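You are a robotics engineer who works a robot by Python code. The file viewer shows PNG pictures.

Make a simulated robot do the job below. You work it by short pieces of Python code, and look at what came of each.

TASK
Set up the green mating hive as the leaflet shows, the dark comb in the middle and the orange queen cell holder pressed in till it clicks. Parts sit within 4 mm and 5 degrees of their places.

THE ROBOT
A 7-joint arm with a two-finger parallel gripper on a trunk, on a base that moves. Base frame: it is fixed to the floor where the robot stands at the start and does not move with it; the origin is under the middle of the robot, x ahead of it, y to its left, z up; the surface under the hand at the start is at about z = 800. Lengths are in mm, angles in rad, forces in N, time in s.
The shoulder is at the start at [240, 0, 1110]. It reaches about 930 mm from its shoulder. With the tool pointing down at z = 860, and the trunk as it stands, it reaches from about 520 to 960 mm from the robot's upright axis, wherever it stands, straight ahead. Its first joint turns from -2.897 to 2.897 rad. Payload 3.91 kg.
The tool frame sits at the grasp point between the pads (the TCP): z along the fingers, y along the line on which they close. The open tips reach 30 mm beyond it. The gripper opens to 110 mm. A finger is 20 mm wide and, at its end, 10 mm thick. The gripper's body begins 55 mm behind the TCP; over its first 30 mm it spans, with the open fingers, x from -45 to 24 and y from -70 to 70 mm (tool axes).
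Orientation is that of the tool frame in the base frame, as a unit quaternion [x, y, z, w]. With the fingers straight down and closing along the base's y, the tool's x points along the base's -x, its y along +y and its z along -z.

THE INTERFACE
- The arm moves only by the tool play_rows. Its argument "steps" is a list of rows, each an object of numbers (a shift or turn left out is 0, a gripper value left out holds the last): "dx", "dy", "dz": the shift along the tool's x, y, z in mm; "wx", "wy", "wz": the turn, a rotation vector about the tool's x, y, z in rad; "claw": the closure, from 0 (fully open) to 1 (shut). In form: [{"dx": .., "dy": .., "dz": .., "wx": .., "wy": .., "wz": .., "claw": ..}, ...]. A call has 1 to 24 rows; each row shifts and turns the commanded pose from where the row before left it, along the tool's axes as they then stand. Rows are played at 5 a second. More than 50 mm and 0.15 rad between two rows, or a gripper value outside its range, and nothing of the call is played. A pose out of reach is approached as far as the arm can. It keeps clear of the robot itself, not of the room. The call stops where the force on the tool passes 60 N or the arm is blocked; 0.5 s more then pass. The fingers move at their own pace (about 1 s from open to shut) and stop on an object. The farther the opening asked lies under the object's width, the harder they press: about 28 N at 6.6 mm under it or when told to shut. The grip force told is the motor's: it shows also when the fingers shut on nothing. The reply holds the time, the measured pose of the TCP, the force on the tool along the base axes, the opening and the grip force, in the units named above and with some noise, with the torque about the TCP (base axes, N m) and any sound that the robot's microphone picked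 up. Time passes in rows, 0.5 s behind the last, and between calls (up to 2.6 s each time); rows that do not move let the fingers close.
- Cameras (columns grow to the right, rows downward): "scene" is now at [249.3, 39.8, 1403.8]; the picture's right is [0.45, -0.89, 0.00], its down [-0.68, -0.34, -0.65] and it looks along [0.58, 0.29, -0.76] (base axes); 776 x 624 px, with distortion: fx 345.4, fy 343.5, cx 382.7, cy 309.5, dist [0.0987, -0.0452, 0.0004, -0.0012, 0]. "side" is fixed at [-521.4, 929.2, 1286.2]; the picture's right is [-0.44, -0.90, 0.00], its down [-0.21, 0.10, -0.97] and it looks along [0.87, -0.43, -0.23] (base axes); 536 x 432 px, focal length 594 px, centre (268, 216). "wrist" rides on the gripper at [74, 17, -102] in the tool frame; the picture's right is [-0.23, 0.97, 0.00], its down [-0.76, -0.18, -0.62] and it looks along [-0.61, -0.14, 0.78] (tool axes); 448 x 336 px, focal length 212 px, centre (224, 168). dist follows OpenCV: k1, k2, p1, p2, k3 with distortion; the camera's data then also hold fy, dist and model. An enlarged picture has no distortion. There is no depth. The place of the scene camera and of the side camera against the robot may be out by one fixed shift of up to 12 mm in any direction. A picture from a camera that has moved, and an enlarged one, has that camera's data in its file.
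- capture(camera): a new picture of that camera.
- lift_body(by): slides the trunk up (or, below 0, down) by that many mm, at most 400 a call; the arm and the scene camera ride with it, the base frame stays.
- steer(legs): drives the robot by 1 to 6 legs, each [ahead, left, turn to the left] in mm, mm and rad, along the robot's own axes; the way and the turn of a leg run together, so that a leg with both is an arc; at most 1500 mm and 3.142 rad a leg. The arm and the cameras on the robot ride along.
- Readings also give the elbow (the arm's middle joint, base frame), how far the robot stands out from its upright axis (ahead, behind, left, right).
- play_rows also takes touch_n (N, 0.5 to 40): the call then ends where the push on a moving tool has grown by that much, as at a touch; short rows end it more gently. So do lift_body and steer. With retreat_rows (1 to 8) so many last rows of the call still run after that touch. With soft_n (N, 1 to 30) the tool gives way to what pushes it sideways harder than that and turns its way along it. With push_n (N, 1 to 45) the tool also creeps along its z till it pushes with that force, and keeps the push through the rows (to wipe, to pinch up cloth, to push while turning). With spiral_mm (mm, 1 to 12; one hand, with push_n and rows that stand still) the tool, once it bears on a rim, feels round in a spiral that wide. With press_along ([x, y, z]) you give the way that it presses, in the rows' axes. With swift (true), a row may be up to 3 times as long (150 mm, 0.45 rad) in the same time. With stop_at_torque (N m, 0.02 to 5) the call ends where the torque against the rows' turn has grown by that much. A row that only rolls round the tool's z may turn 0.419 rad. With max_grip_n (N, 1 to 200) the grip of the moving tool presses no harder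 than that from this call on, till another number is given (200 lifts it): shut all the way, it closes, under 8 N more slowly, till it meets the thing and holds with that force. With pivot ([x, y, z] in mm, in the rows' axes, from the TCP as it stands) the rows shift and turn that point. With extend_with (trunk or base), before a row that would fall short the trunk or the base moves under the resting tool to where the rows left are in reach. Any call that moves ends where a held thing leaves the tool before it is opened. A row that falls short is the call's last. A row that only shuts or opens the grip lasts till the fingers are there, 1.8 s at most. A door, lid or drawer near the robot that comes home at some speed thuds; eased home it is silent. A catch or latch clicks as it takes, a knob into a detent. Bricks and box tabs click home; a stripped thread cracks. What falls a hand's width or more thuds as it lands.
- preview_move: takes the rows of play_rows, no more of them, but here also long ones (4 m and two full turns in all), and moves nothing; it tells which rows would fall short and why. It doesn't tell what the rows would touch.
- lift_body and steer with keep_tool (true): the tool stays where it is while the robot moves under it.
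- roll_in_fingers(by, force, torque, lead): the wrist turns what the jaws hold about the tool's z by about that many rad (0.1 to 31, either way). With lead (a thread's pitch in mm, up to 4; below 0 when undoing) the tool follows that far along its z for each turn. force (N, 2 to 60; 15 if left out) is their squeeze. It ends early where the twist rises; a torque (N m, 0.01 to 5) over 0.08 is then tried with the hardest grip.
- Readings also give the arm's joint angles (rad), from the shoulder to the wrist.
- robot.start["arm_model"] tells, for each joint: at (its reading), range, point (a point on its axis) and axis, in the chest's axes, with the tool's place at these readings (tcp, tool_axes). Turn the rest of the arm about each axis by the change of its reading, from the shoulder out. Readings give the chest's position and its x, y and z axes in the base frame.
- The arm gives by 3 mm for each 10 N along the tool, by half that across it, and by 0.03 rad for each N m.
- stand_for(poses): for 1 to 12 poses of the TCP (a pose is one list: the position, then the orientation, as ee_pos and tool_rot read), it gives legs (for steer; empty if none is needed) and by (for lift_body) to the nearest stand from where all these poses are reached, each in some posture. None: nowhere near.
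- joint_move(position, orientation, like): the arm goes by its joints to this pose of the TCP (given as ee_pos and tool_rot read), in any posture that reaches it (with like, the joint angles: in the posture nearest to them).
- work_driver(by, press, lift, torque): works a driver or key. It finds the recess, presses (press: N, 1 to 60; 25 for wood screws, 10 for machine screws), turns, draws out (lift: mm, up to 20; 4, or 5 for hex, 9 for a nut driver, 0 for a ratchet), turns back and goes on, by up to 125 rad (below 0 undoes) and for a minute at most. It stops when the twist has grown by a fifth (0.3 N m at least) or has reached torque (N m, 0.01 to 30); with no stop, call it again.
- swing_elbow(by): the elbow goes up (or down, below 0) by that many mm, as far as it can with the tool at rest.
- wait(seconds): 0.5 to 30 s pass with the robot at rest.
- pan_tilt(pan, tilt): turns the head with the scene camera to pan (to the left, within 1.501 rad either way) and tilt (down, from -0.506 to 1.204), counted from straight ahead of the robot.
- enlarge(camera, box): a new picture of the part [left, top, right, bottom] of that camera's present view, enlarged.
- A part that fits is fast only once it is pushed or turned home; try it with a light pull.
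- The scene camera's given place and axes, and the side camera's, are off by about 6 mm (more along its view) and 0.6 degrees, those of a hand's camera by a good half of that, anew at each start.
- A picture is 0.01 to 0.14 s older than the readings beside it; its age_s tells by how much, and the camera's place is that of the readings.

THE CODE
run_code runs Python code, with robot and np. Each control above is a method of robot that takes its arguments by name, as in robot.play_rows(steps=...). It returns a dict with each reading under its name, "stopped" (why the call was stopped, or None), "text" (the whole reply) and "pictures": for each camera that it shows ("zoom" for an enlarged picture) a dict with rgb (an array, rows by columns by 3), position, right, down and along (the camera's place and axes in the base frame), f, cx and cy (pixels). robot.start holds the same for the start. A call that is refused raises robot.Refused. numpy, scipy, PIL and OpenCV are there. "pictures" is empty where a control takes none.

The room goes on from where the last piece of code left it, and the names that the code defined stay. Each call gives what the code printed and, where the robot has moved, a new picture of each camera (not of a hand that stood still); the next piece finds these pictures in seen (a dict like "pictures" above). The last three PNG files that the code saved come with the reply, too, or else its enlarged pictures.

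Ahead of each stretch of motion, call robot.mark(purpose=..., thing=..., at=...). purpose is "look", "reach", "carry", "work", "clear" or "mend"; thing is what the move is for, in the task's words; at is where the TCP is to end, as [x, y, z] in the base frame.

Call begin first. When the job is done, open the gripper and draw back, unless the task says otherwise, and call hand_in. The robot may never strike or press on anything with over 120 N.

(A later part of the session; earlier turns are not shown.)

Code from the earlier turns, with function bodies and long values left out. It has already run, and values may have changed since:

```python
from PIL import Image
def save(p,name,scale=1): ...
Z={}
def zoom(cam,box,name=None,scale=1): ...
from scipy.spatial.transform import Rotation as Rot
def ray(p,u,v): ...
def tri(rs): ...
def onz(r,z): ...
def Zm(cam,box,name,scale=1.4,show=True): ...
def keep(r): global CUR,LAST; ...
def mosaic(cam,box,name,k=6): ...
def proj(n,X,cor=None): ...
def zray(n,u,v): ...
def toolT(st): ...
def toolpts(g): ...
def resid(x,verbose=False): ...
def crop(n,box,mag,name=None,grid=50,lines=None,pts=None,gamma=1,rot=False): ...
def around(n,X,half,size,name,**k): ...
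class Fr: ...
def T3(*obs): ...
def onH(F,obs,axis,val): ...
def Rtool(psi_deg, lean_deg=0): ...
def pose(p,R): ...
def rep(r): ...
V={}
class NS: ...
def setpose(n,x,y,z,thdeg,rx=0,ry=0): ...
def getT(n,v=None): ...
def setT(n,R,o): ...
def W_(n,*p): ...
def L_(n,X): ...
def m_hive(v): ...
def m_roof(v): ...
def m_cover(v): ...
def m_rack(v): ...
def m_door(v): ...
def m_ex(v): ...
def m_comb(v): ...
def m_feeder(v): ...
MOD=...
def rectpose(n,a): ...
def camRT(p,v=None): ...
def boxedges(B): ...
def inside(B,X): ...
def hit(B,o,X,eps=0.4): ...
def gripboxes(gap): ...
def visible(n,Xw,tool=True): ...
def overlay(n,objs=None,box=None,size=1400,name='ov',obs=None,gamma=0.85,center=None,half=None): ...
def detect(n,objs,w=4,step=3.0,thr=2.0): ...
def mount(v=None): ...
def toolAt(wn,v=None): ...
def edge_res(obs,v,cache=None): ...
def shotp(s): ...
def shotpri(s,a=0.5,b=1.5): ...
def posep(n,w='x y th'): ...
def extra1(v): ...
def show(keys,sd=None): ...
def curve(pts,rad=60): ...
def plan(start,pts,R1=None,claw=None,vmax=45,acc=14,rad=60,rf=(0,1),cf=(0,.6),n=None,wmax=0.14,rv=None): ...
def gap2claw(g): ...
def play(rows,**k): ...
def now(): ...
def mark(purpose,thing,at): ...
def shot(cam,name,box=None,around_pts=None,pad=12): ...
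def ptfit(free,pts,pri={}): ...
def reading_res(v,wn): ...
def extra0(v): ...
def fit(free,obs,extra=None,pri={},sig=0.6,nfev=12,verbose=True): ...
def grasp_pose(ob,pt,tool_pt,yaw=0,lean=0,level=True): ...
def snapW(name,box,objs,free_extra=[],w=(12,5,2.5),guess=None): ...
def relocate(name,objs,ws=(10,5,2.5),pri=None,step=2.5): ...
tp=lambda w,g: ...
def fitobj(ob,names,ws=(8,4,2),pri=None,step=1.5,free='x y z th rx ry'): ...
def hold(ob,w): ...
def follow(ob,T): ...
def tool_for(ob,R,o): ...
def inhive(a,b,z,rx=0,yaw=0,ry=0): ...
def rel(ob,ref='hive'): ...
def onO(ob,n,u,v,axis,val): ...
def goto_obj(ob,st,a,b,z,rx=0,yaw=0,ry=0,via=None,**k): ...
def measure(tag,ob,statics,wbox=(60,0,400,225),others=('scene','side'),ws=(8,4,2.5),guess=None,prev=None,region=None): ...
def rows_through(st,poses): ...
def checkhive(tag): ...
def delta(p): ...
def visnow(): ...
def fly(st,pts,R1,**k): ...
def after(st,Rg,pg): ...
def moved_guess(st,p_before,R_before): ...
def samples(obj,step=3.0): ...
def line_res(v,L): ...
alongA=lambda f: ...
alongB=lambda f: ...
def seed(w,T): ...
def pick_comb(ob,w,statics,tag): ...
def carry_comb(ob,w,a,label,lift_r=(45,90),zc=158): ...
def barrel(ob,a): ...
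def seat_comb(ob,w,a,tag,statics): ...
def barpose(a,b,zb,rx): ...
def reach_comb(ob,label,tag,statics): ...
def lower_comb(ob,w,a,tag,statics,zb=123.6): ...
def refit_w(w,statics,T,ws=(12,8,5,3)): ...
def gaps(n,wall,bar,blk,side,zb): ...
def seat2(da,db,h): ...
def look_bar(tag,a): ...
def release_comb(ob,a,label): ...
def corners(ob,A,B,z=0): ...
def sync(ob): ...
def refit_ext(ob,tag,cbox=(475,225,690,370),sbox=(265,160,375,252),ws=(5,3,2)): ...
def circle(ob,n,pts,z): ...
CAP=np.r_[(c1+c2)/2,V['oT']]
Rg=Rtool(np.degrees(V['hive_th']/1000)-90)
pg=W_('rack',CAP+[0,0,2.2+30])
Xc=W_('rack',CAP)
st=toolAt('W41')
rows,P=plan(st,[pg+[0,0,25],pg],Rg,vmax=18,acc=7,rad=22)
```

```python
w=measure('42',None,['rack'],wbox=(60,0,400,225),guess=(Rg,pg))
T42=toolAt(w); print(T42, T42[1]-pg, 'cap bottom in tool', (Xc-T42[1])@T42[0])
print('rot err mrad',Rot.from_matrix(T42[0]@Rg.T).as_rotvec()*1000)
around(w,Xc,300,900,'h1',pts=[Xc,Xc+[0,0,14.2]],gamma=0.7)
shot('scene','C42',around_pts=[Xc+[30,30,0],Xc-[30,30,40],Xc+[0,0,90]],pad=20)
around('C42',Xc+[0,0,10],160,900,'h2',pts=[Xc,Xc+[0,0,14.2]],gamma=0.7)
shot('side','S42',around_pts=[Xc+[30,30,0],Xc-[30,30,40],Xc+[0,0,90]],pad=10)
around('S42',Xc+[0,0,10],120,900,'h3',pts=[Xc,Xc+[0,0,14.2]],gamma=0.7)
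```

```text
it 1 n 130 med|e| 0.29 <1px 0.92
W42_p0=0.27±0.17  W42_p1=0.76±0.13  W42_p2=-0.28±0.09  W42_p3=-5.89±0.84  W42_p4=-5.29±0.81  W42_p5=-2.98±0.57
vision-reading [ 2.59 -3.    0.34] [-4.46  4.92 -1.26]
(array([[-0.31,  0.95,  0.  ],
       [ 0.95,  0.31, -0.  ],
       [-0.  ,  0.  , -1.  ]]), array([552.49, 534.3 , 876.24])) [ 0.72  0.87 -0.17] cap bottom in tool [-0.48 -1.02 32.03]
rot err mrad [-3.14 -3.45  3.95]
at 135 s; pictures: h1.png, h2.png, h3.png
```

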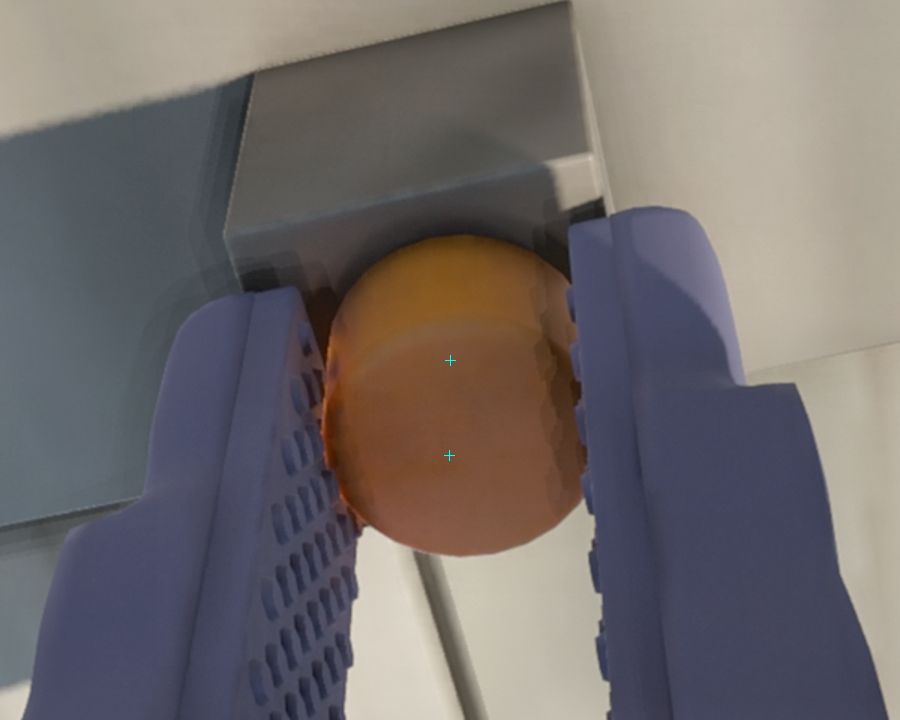

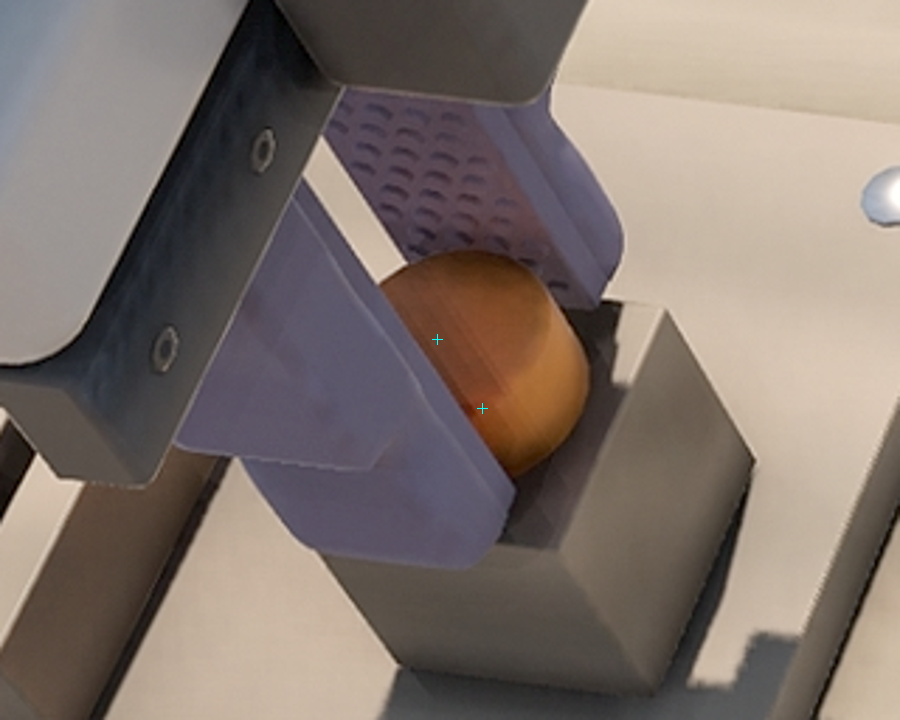

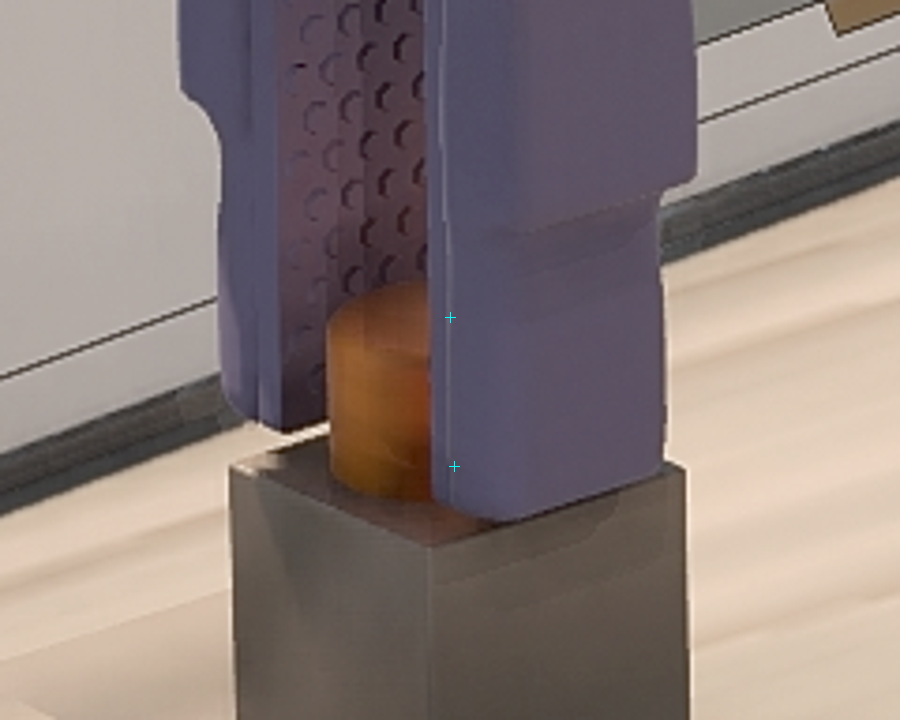

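```python
HOLD_T=np.array([-0.5,0.0,32.0])
HOLE=np.array([-58.4,0.8,126.3])
Xh=W_('hive',HOLE); print('hole world',Xh,'rack',L_('rack',Xh))
thh=np.degrees(V['hive_th']/1000); Rh_=Rtool(thh-90,0); print(thh,Rh_)
ph=Xh+[0,0,46]-Rh_@HOLD_T
st=T42
pts=[st[1]+[0,0,75],W_('rack',600,190,208),ph+[0,0,4],ph]
pts=[st[1]+[0,0,80],W_('rack',590,185,206),ph]
rows,P=fly(st,pts,Rh_,vmax=46,acc=11,rad=38)
print(len(rows)); print(np.array([L_('rack',p) for p in P]).round(1))
print(robot.preview_move(steps=rows[:24])['text'][:600])
```

```text
hole world [935.62  99.63 927.31] rack [774.49 353.76 126.3 ]
17.680912794173423 [[-0.3   0.95  0.  ]
 [ 0.95  0.3   0.  ]
 [ 0.    0.   -1.  ]]
19
[[244.3 120.   81.7]
 [244.3 120.   99. ]
 [245.  120.2 127.1]
 [266.9 124.3 156.7]
 [310.5 132.5 164.9]
 [354.5 140.8 171.3]
 [398.5 149.1 177.7]
 [442.5 157.4 184.1]
 [486.5 165.7 190.5]
 [530.5 173.9 196.9]
 [574.2 183.5 203. ]
 [613.5 205.1 205.7]
 [647.1 235.4 205.5]
 [680.5 265.9 205.2]
 [713.9 296.4 204.9]
 [741.9 321.9 204.6]
 [761.8 340.1 204.4]
 [773.8 351.1 204.3]
 [777.8 354.7 204.3]]
every row is in reach
at 135 s; pictures: scene, wrist, side
```

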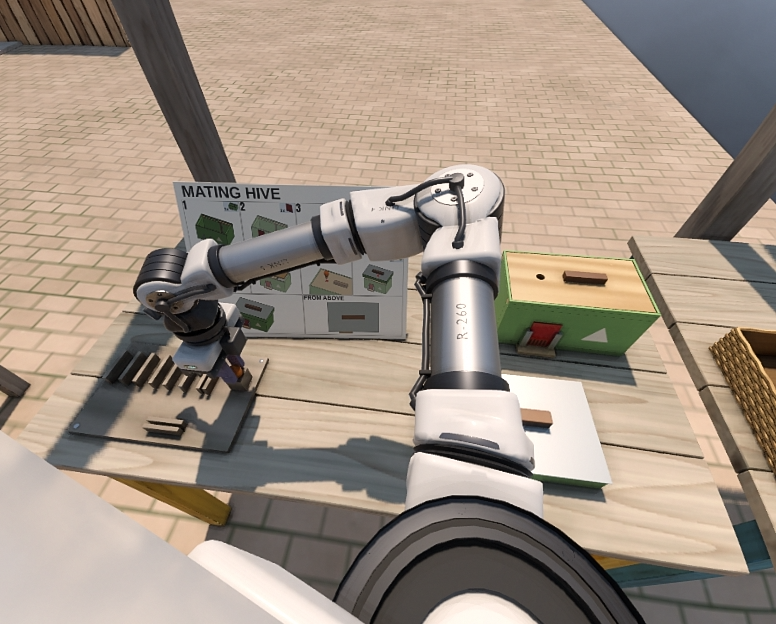

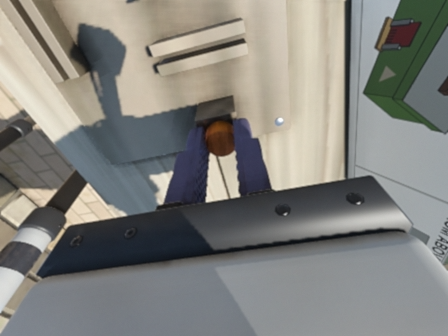

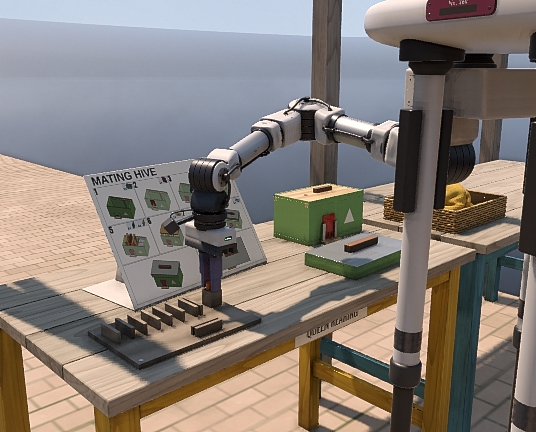

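```python
ph=Xh+[0,0,50]-Rh_@HOLD_T
pts=[st[1]+[0,0,92],W_('rack',590,185,210),ph]
rows,P=fly(st,pts,Rh_,vmax=46,acc=9,rad=38)
print(len(rows)); print(np.array([L_('rack',p) for p in P[:6]]).round(1))
mark('carry','orange queen cell holder',Xh-Rh_@HOLD_T)
r=play(rows)
after(st,Rh_,ph)
```

```text
20
[[244.3 120.   80.6]
 [244.3 120.   94.9]
 [244.3 120.  118.2]
 [248.  120.7 149.9]
 [280.1 126.8 171.6]
 [324.7 135.2 177.1]]
stop: None | pos [935.3, 98.6, 1007.9] rot [0.588, 0.809, 0.001, 0.001] F [0.0, -0.2, 0.2] T [-0.01, 0.0, 0.03] gap 20.4 gf 27.9
    {'clock': 139.6, 'joint angles': [0.798, 1.735, -1.477, 1.524, -1.41, 1.669, -1.143], 'elbow': [646.2, -117.8, 1171.1], "joints allow a turn about the tool's z of": [4.189, -1.745], 'trunk travel left (down, up)': [-625.0, 57.0], 'robot x, y, heading': [135.5, 110.1, 0.003], 'chest position': [275.9, 111.8, 1108.7]}
arrived - target [-1.76  0.96 -1.11] rot [ 0.43 -2.79  5.2 ] implied yaw err mrad -1.2
at 140 s; pictures: scene, wrist, side
```

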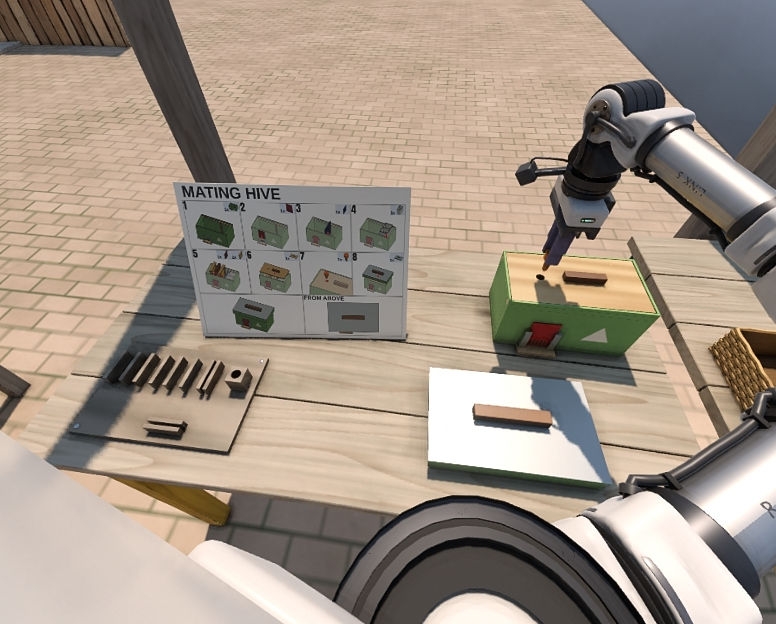

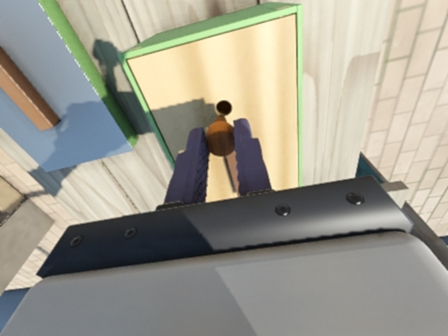

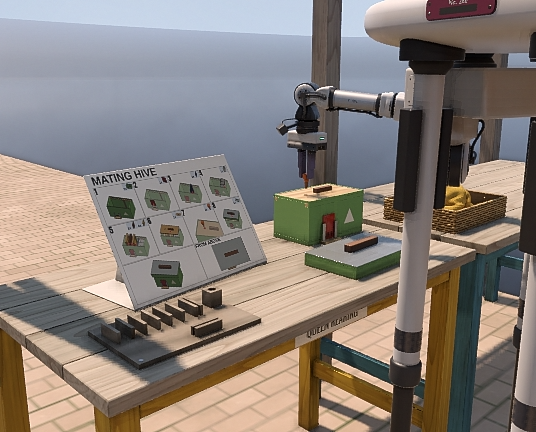

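```python
w=measure('43',None,['hive','cover'],wbox=(100,0,330,215),guess=visnow())
T43=toolAt(w); cap=T43[1]+T43[0]@HOLD_T; print('cap bottom in hive',L_('hive',cap))
shot('scene','C43',[475,215,690,370]); shot('side','S43',[265,150,375,252])
for w_ in (4,2): fit(shotp('C43'),detect('C43',['hive'],w=w_),pri=shotpri('C43',1,.7),verbose=w_<3)
ax=[Xh+[0,0,k] for k in (0,10,20,30,40,50,64)]
around(w,Xh+[0,0,35],200,1000,'h1',pts=ax,gamma=0.8)
around('C43',Xh+[0,0,28],100,1000,'h2',pts=ax,gamma=0.8)
around('S43',Xh+[0,0,28],100,1000,'h3',pts=ax,gamma=0.8)
```

```text
it 1 n 1030 med|e| 0.32 <1px 0.91
W43_p0=-1.38±0.19  W43_p1=-2.29±0.08  W43_p2=-0.97±0.08  W43_p3=-3.13±0.28  W43_p4=-3.04±0.69  W43_p5=-2.74±0.59
vision-reading [-1.57  1.63  0.65] [-1.01  5.4  -2.24]
cap bottom in hive [-59.06  -0.89 175.54]
it 0 n 1687 med|e| 0.11 <1px 0.99
at 140 s; pictures: h1.png, h2.png, h3.png
```

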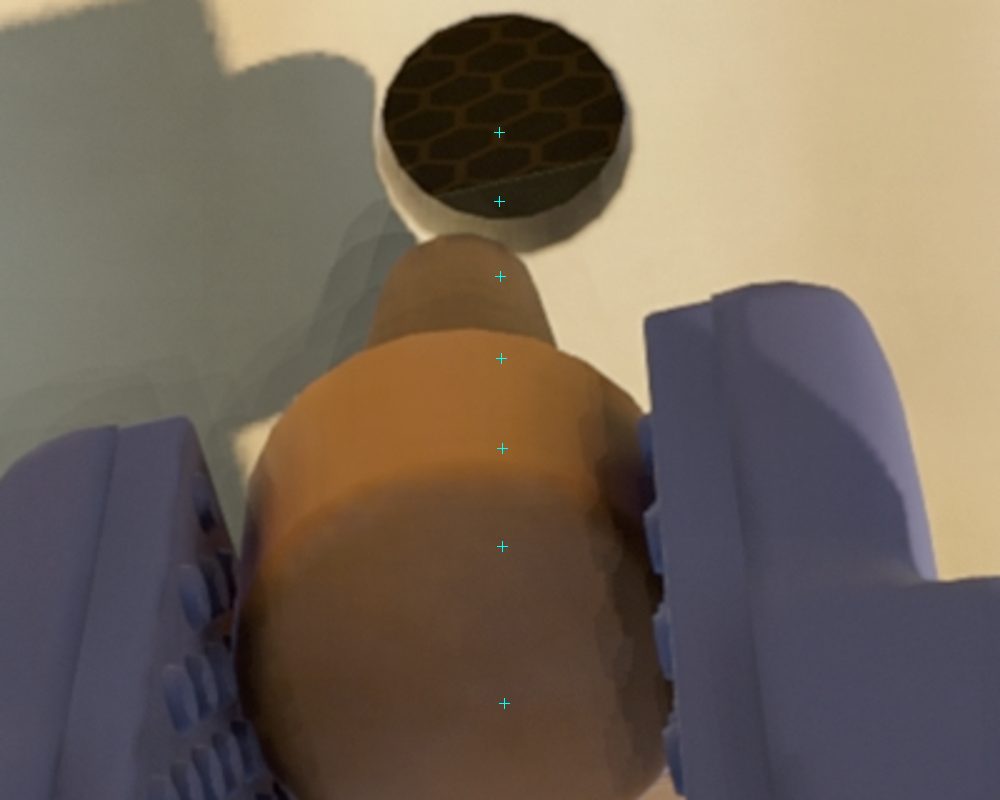

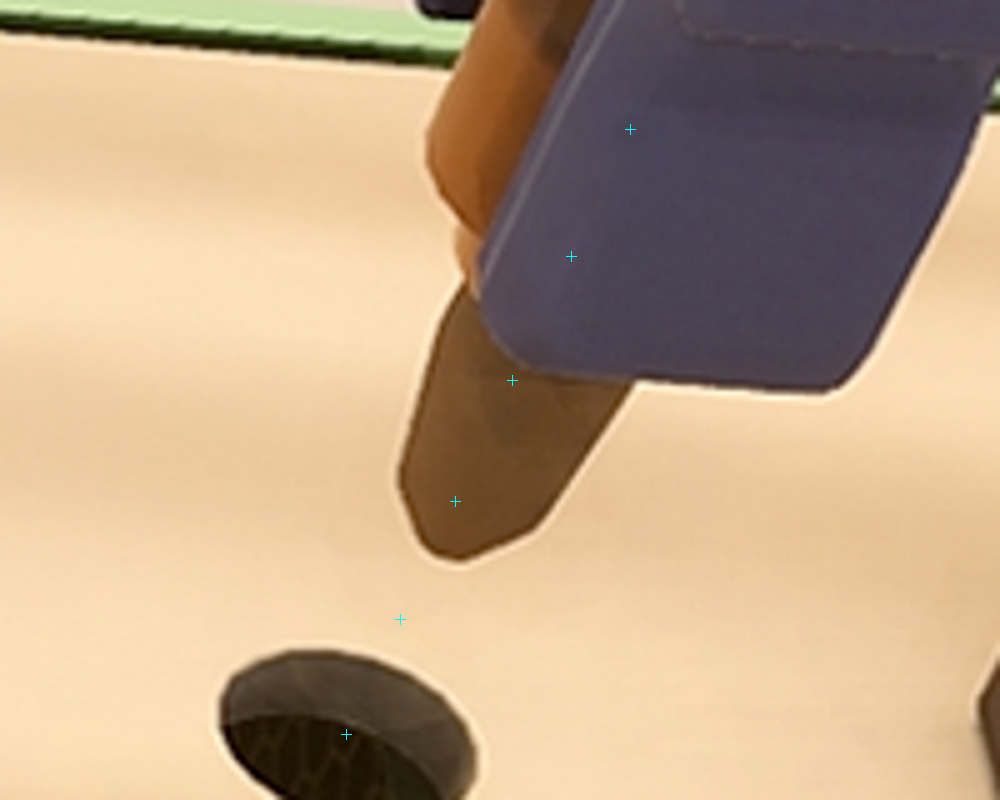

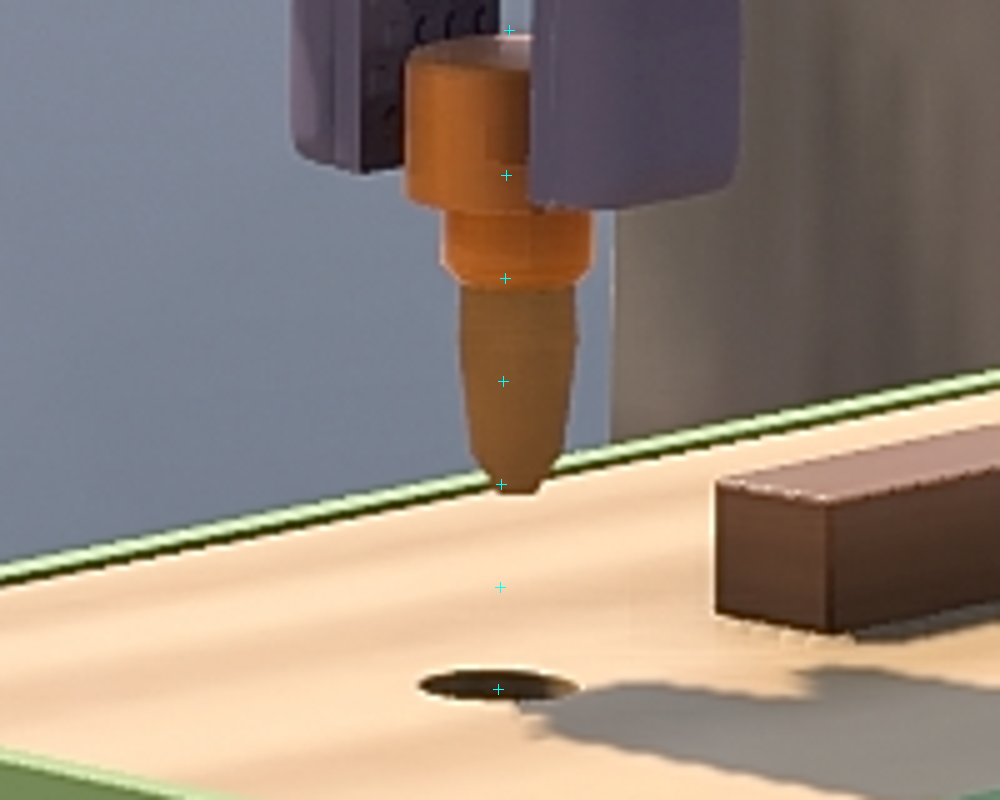

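```python
for ob in ('l1','dark','l2'):
    B=np.array(MOD[ob](NS(V))); pts=[L_('hive',W_(ob,a,b,z)) for bx in B[:1] for a in bx[0:2] for b in bx[2:4] for z in bx[4:6]]
    print(ob,np.array(pts).min(0).round(1),np.array(pts).max(0).round(1)); print(B.round(1))
from scipy.ndimage import map_coordinates
from scipy.optimize import least_squares
def edge_at(n,u,v,du,dv,half=14):
    im=Z[n]['rgb'].astype(float); s=np.arange(-half,half+.01,.5); L=np.hypot(du,dv); du/=L; dv/=L
    prof=0
    for o in (-4,-2,0,2,4):
        prof=prof+np.stack([map_coordinates(im[...,c],[v+s*dv+o*du-.5,u+s*du-o*dv-.5],order=1) for c in range(3)],1)
    g=np.linalg.norm(np.gradient(prof,axis=0),axis=1); k=g.argmax(); m=(g>0.5*g[k])&(abs(s-s[k])<7); t=(s[m]*g[m]**2).sum()/(g[m]**2).sum()
    return u+t*du,v+t*dv
# pairs of opposite silhouette points -> a plane through the axis
def midplane(n,A,B):
    o,d1=zray(n,*A); o,d2=zray(n,*B); d1=d1/np.linalg.norm(d1); d2=d2/np.linalg.norm(d2); m=d1+d2; m/=np.linalg.norm(m); return o,m,np.arccos(d1@d2)
Rh,oh=getT('hive')
for v in (225,240,255,310,340,380,420,450,485):
    l0,r0={225:(442,593),240:(442,593),255:(442,593),310:(460,578),340:(460,578),380:(463,574),420:(466,570),450:(470,566),485:(492,545)}[v]
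    A=edge_at('h3',l0,v,1,0,9);B=edge_at('h3',r0,v,1,0,9); o,m,ang=midplane('h3',A,B)
    t=((Xh-o)[:2]@m[:2])/(m[:2]@m[:2]); X=o+m*t; e=(X-Xh)@Rh
    print('side',v,np.round([A[0],B[0]],1),'off',e.round(2),'lat',round(e[:2]@[0.724,-0.692],2),'dia',round(ang*t,2))
A=edge_at('h3',419,685,1,0,9);B=edge_at('h3',579,687,1,0,9); o,m,ang=midplane('h3',A,B);t=((Xh-o)[:2]@m[:2])/(m[:2]@m[:2]); X=o+m*t; e=(X-Xh)@Rh; print('hole',A,B,e,ang*t)
```

```text
l1 [-87.7 -62.8 110.3] [-67.7  63.8 120. ]
[[ -9.8   9.8 -63.3  63.3  91.3 100.6]
 [ -9.7   9.7 -48.4 -42.4   0.   92.3]
 [ -9.7   9.7  42.4  48.4   0.   92.3]
 [ -9.7   9.7 -48.4  48.4   0.    6. ]
 [ -3.    3.  -48.4  48.4   0.   92.3]]
dark [-49.  -62.6 109.9] [-28.9  64.1 119.4]
[[ -9.8   9.8 -63.3  63.3  91.3 100.6]
 [ -9.7   9.7 -48.4 -42.4   0.   92.3]
 [ -9.7   9.7  42.4  48.4   0.   92.3]
 [ -9.7   9.7 -48.4  48.4   0.    6. ]
 [ -3.    3.  -48.4  48.4   0.   92.3]]
l2 [-11.9 -63.6 110.5] [  8.   63.  120.3]
[[ -9.8   9.8 -63.3  63.3  91.3 100.6]
 [ -9.7   9.7 -48.4 -42.4   0.   92.3]
 [ -9.7   9.7  42.4  48.4   0.   92.3]
 [ -9.7   9.7 -48.4  48.4   0.    6. ]
 [ -3.    3.  -48.4  48.4   0.   92.3]]
side 225 [444.7 591. ] off [ 0.77 -0.83 45.22] lat 1.13 dia 13.91
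side 240 [443.8 590. ] off [ 0.72 -0.78 43.77] lat 1.07 dia 13.91
side 255 [443.  589.8] off [ 0.71 -0.76 42.32] lat 1.04 dia 13.97
side 310 [460.1 575.2] off [ 0.84 -0.91 36.99] lat 1.24 dia 10.96
side 340 [459.8 579.2] off [ 0.99 -1.08 34.09] lat 1.46 dia 11.37
side 380 [463.2 572.9] off [ 0.94 -1.02 30.2 ] lat 1.39 dia 10.46
side 420 [467.9 568.1] off [ 0.98 -1.06 26.32] lat 1.44 dia 9.55
side 450 [470.2 574.4] off [ 1.29 -1.39 23.4 ] lat 1.9 dia 9.94
side 485 [486.3 540.2] off [ 0.74 -0.8  19.99] lat 1.09 dia 5.14
hole (np.float64(419.9730568966623), np.float64(685.0)) (np.float64(579.4702310987902), np.float64(687.0)) [ 0.07 -0.07  0.34] 15.266548322836666
at 140 s; pictures: none, as the robot has not moved
```

```python
around('C43',Xh+[0,0,22],110,1100,'h2')
around('W43',Xh+[0,0,45],230,1150,'h1',gamma=0.8)
around('S43',Xh+[0,0,35],100,1000,'h3')
```

```text
at 140 s; pictures: h2.png, h1.png, h3.png
```

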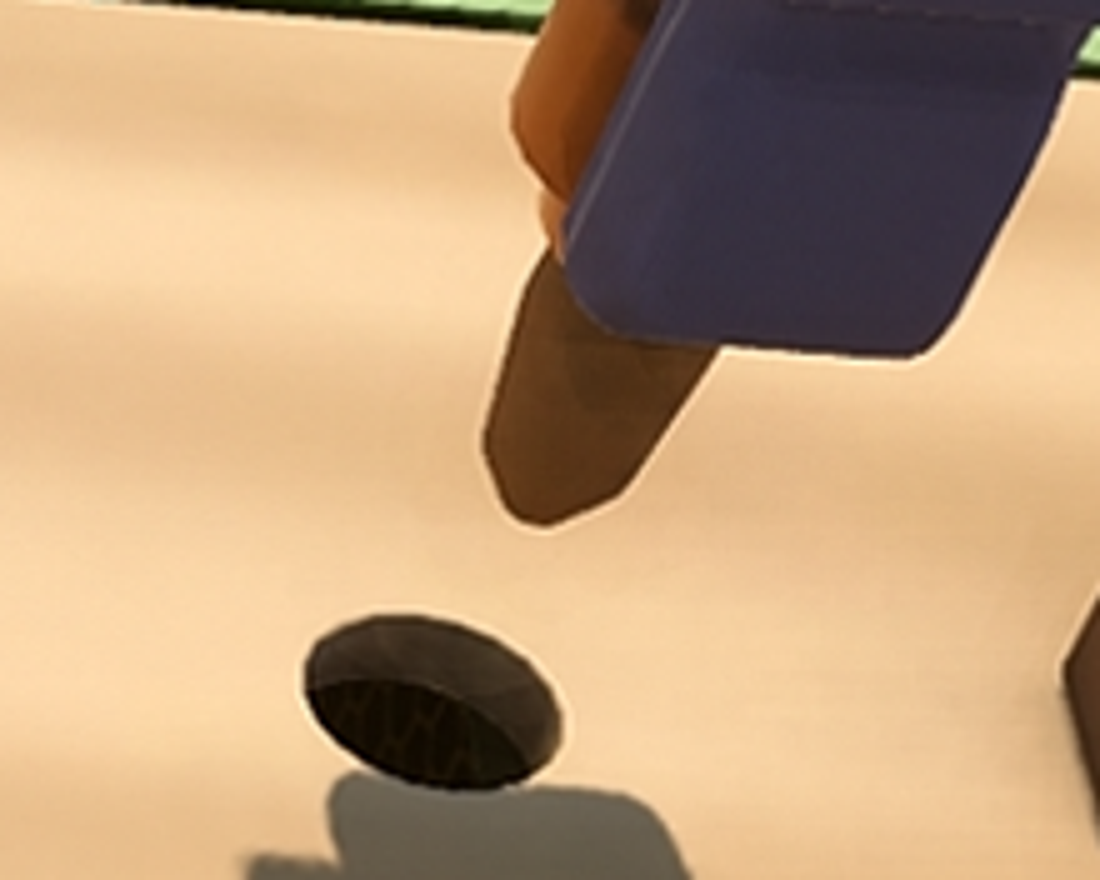

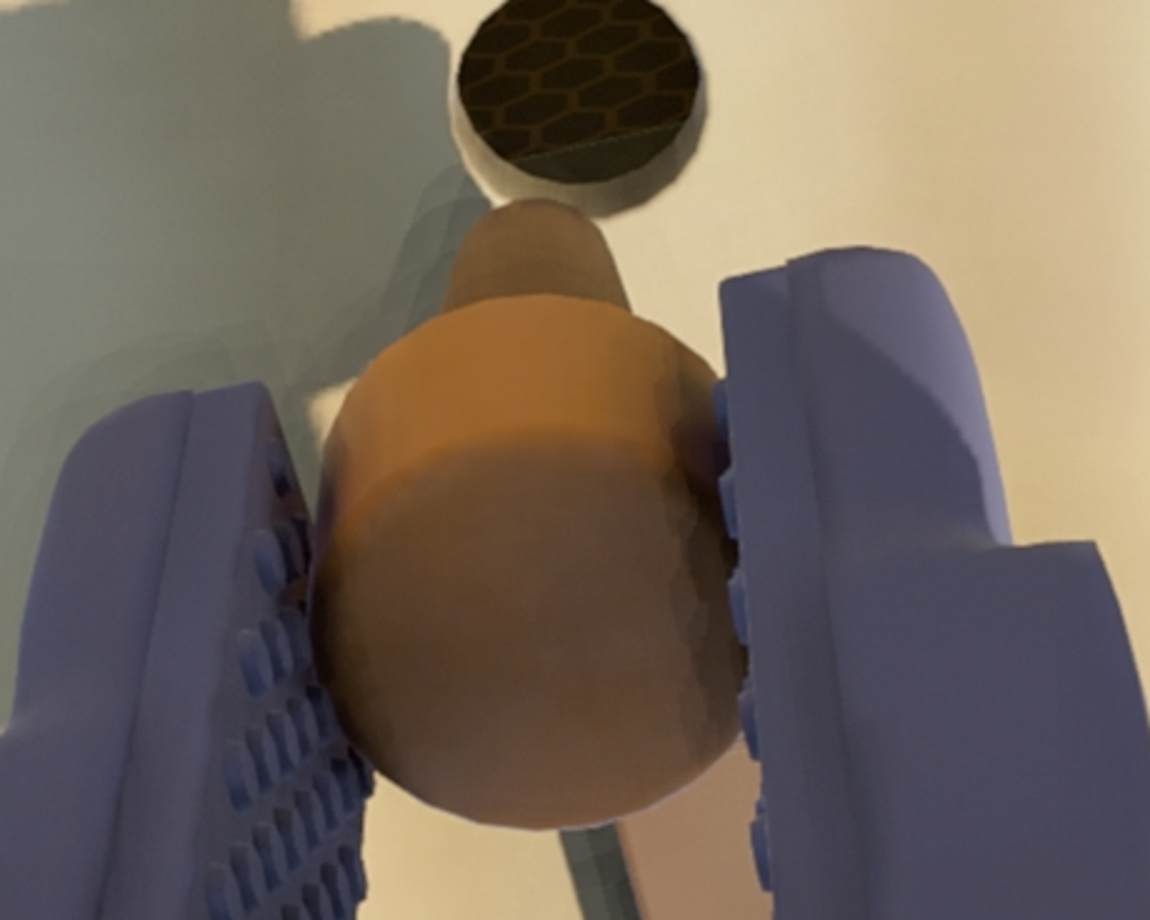

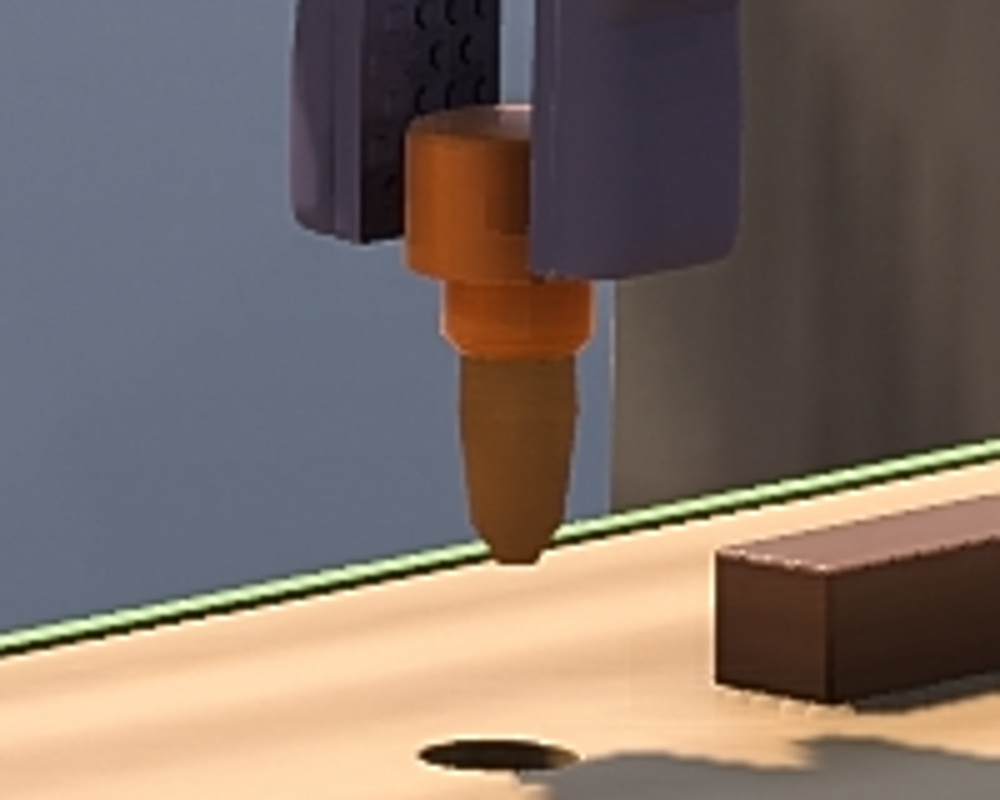

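```python
def hray(n,u,v):
    o,d=zray(n,u,v); return (o-Xh)@Rh,(d/np.linalg.norm(d))@Rh
# hole centre per camera
def circ(n,pts,c,z=0,half=8):
    Q=[]
    for u,v in pts:
        e=edge_at(n,u,v,u-c[0],v-c[1],half); o,d=hray(n,*e); Q.append((o+d*(z-o[2])/d[2])[:2])
    Q=np.array(Q); s=least_squares(lambda p:np.hypot(*(Q-p[:2]).T)-p[2],[0,0,7.5]); return s.x,np.abs(s.fun).max()
print('hole scene',circ('h2',[(305,680),(325,635),(400,614),(470,625),(530,665),(562,720),(540,768),(350,748),(318,715)],(433,703)))
print('hole wrist',circ('h1',[(449,95),(457,145),(480,185),(625,212),(675,180),(702,135),(705,85),(690,40),(660,8),(490,10),(462,50)],(578,100),half=6))
sil={'h3':[(406,150),(406,200),(406,250),(443,300),(443,320),(591,300),(591,320),(460,385),(576,385),(460,410),(579,410),(463,450),(573,450),(468,490),(568,490),(500,561),(530,563),(430,112),(470,105),(420,275)],
     'h2':[(520,300),(505,355),(490,410),(485,450),(505,505),(545,526),(600,505),(640,465),(675,410),(708,362),(512,110),(525,65),(525,160),(541,210)],
     'h1':[(447,295),(460,255),(480,220),(530,199),(580,208),(605,243),(620,285),(420,325),(470,302),(540,294),(600,302),(660,327),(700,360),(375,360),(340,410),(400,790),(460,817),(540,829),(620,820),(690,787),(730,750),(350,745)]}
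cen={'h3':lambda u,v:(518,min(max(v,190),520)),'h2':lambda u,v:(555+(450-v)*0.38,v) if v<455 else (560,440),'h1':lambda u,v:(535,max(v,300)) if v<296 and 440<u<630 and not (u==540) else (533,480 if v<600 else 630)}
obs=[]
for n,L in sil.items():
    for u,v in L:
        c=cen[n](u,v); e=edge_at(n,u,v,float(u-c[0]),float(v-c[1]),7); obs.append((n,)+hray(n,*e))
def sd(p,o,d):
    c=p[:3]; ax=np.array([p[3]/1000,p[4]/1000,1]); ax/=np.linalg.norm(ax)
    t0=(c-o)@d; t=t0+np.linspace(-45,45,901); X=o+d*t[:,None]-c; h=X@ax; rr=np.linalg.norm(X-h[:,None]*ax,axis=1)
    rc,hc,rs,r1,r2,L=p[5:11]
    cap=np.maximum(rr-rc,np.maximum(-h,h-hc)); cap=np.maximum(cap,((rr-rc)+(h-hc)+p[11])/1.414)
    stem=np.maximum(rr-rs,np.maximum(h,-5.5-h))
    rcell=np.interp(-h,[7,13,L-4,L],[r1-.4,r1,r2,p[12]]); cell=np.maximum(rr-rcell,np.maximum(h,-L-h))
    return np.minimum(np.minimum(cap,stem),cell).min()
p0=np.array([-1,-2.5,48.5,0,0,10.85,14.2,7,5.7,4.5,29,1,2.2])
res=lambda p:np.r_[[sd(p,o,d) for n,o,d in obs],(p[5:]-p0[5:])*0.05]
s=least_squares(res,p0,diff_step=None,x_scale=[1,1,1,20,20]+[1]*8,loss='soft_l1',f_scale=.15,jac='3-point')
print(s.x.round(2)); print([(n,round(e,2)) for (n,_,_),e in zip(obs,s.fun)])
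print('tool tilt',(T43[0]@[0,0,-1])@Rh*1000)
```

```text
hole scene (array([ 0.08, -0.19,  7.78]), np.float64(0.06246020473627123))
hole wrist (array([0.51, 0.1 , 7.87]), np.float64(0.25117958804643425))
[-0.46 -1.91 48.19 -5.62 16.79 10.71 14.03  7.    5.68  4.47 28.47  0.46  2.67]
[('h3', np.float64(0.0)), ('h3', np.float64(0.01)), ('h3', np.float64(-0.1)), ('h3', np.float64(-0.03)), ('h3', np.float64(0.11)), ('h3', np.float64(-0.11)), ('h3', np.float64(-0.16)), ('h3', np.float64(-0.06)), ('h3', np.float64(-0.13)), ('h3', np.float64(-0.08)), ('h3', np.float64(0.22)), ('h3', np.float64(0.01)), ('h3', np.float64(0.04)), ('h3', np.float64(-0.02)), ('h3', np.float64(-0.01)), ('h3', np.float64(-0.15)), ('h3', np.float64(-0.12)), ('h3', np.float64(-0.09)), ('h3', np.float64(0.03)), ('h3', np.float64(-0.1)), ('h2', np.float64(0.12)), ('h2', np.float64(0.09)), ('h2', np.float64(0.06)), ('h2', np.float64(0.27)), ('h2', np.float64(-0.02)), ('h2', np.float64(0.1)), ('h2', np.float64(0.09)), ('h2', np.float64(0.02)), ('h2', np.float64(0.1)), ('h2', np.float64(0.16)), ('h2', np.float64(0.06)), ('h2', np.float64(-0.08)), ('h2', np.float64(0.22)), ('h2', np.float64(0.43)), ('h1', np.float64(-0.07)), ('h1', np.float64(-0.1)), ('h1', np.float64(-0.05)), ('h1', np.float64(0.01)), ('h1', np.float64(0.08)), ('h1', np.float64(-0.01)), ('h1', np.float64(0.07)), ('h1', np.float64(-0.05)), ('h1', np.float64(-1.52)), ('h1', np.float64(-4.42)), ('h1', np.float64(-1.36)), ('h1', np.float64(0.01)), ('h1', np.float64(0.07)), ('h1', np.float64(-0.01)), ('h1', np.float64(-0.05)), ('h1', np.float64(-0.05)), ('h1', np.float64(-0.02)), ('h1', np.float64(0.06)), ('h1', np.float64(-0.05)), ('h1', np.float64(0.02)), ('h1', np.float64(0.06)), ('h1', np.float64(0.19))]
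tool tilt [   0.25    2.66 1000.  ]
at 140 s; pictures: none, as the robot has not moved
```

```python
hp=s.x.copy()
capW=Xh+Rh@hp[:3]; axW=Rh@np.array([hp[3]/1000,hp[4]/1000,1]); axW/=np.linalg.norm(axW)
st=T43; HOLD_T=(capW-st[1])@st[0]; print('holder in tool',HOLD_T)
rv=np.cross(axW,[0,0,1.])*0.8
R1=Rot.from_rotvec(rv).as_matrix()@st[0]
HC=Xh+Rh@np.array([0.15,-0.1,0])
p1=HC+[0,0,10]-R1@HOLD_T; pm=HC+[0,0,33]-R1@HOLD_T
rows,P=plan(st,[pm,p1],R1,vmax=11,acc=5,rad=10,rf=(0,.45))
print(len(rows),np.array([(p-p1)@Rh for p in P]).round(2))
r=play(rows)
```

```text
holder in tool [-0.7  -0.22 33.06]
6 [[-0.62 -1.13 35.53]
 [-0.3  -0.54 28.44]
 [-0.04 -0.07 18.68]
 [ 0.    0.    8.89]
 [ 0.    0.    2.22]
 [ 0.    0.    0.  ]]
stop: None | pos [936.3, 97.5, 969.1] rot [0.591, 0.807, 0.009, 0.001] F [-0.2, 0.3, -0.3] T [0.03, 0.03, -0.01] gap 20.4 gf 28.2
    {'clock': 141.3, 'joint angles': [0.812, 1.682, -1.522, 1.555, -1.459, 1.604, -1.131], 'elbow': [646.8, -120.4, 1152.8], "joints allow a turn about the tool's z of": [4.189, -1.745], 'trunk travel left (down, up)': [-625.0, 57.0], 'robot x, y, heading': [135.4, 110.1, 0.003], 'chest position': [275.9, 111.8, 1108.7]}
at 141 s; pictures: scene, wrist, side
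```

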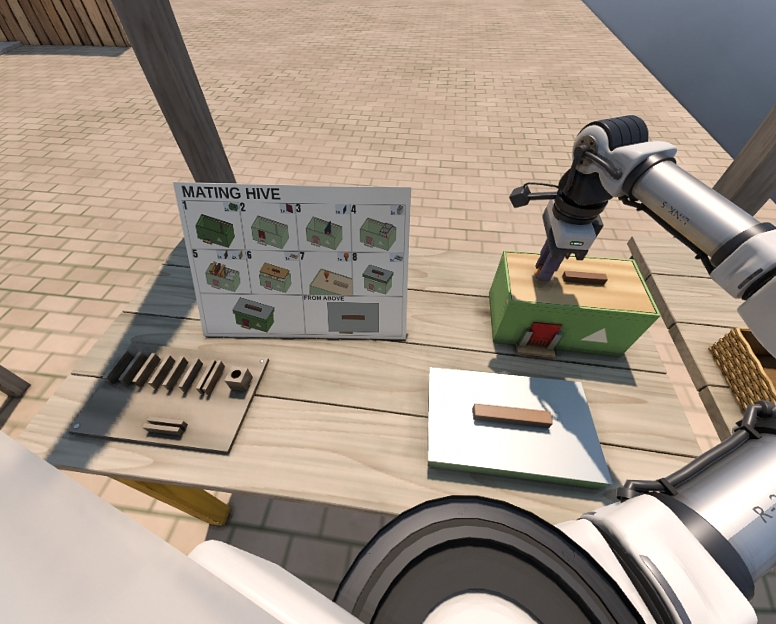

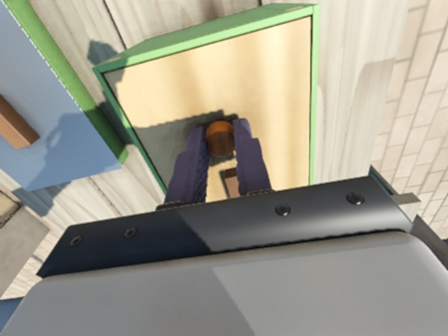

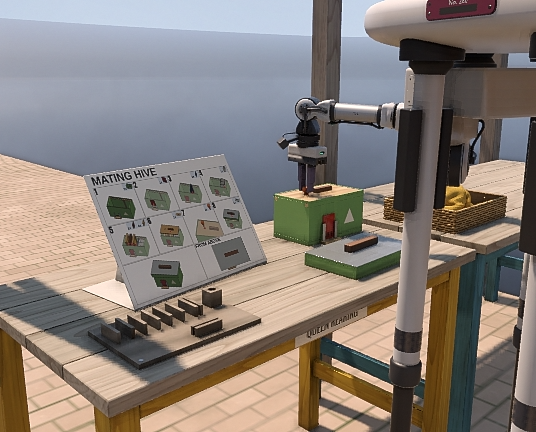

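```python
w=measure('44',None,['hive','cover'],wbox=(85,0,335,215),guess=(R1,p1))
T44=toolAt(w); cap=T44[1]+T44[0]@HOLD_T; print('cap bottom - hole',(cap-HC)@Rh, 'rot err',Rot.from_matrix(T44[0]@R1.T).as_rotvec()@Rh*1000)
shot('scene','C44',[475,215,690,370]); shot('side','S44',[265,150,375,252])
for w_ in (4,2): fit(shotp('C44'),detect('C44',['hive'],w=w_),pri=shotpri('C44',1,.7),verbose=w_<3)
def ring(c,r,n=32):
    P=[c+r*np.array([np.cos(t),np.sin(t),0]) for t in np.linspace(0,2*np.pi,n+1)]; return [(P[i],P[i+1]) for i in range(n)]
Ls=ring(HC+[0,0,10],10.7)+ring(HC+[0,0,24],10.7)+ring(HC+[0,0,4.5],7)
around(w,Xh+[0,0,17],200,1000,'h1',lines=Ls,gamma=0.8)
around('C44',Xh+[0,0,10],80,1000,'h2',lines=Ls,gamma=0.8)
around('S44',Xh+[0,0,10],80,1000,'h3',lines=Ls,gamma=0.8)
```

```text
it 1 n 1141 med|e| 0.28 <1px 0.91
W44_p0=-1.30±0.10  W44_p1=-2.32±0.04  W44_p2=-1.00±0.04  W44_p3=-0.52±0.19  W44_p4=-4.52±0.46  W44_p5=-2.47±0.42
vision-reading [-1.73  1.81  0.39] [-2.82  3.69 -0.34]
cap bottom - hole [ 0.28 -0.84  9.12] rot err [ 0.54  2.73 -5.3 ]
it 0 n 1637 med|e| 0.1 <1px 0.99
at 141 s; pictures: h1.png, h2.png, h3.png
```

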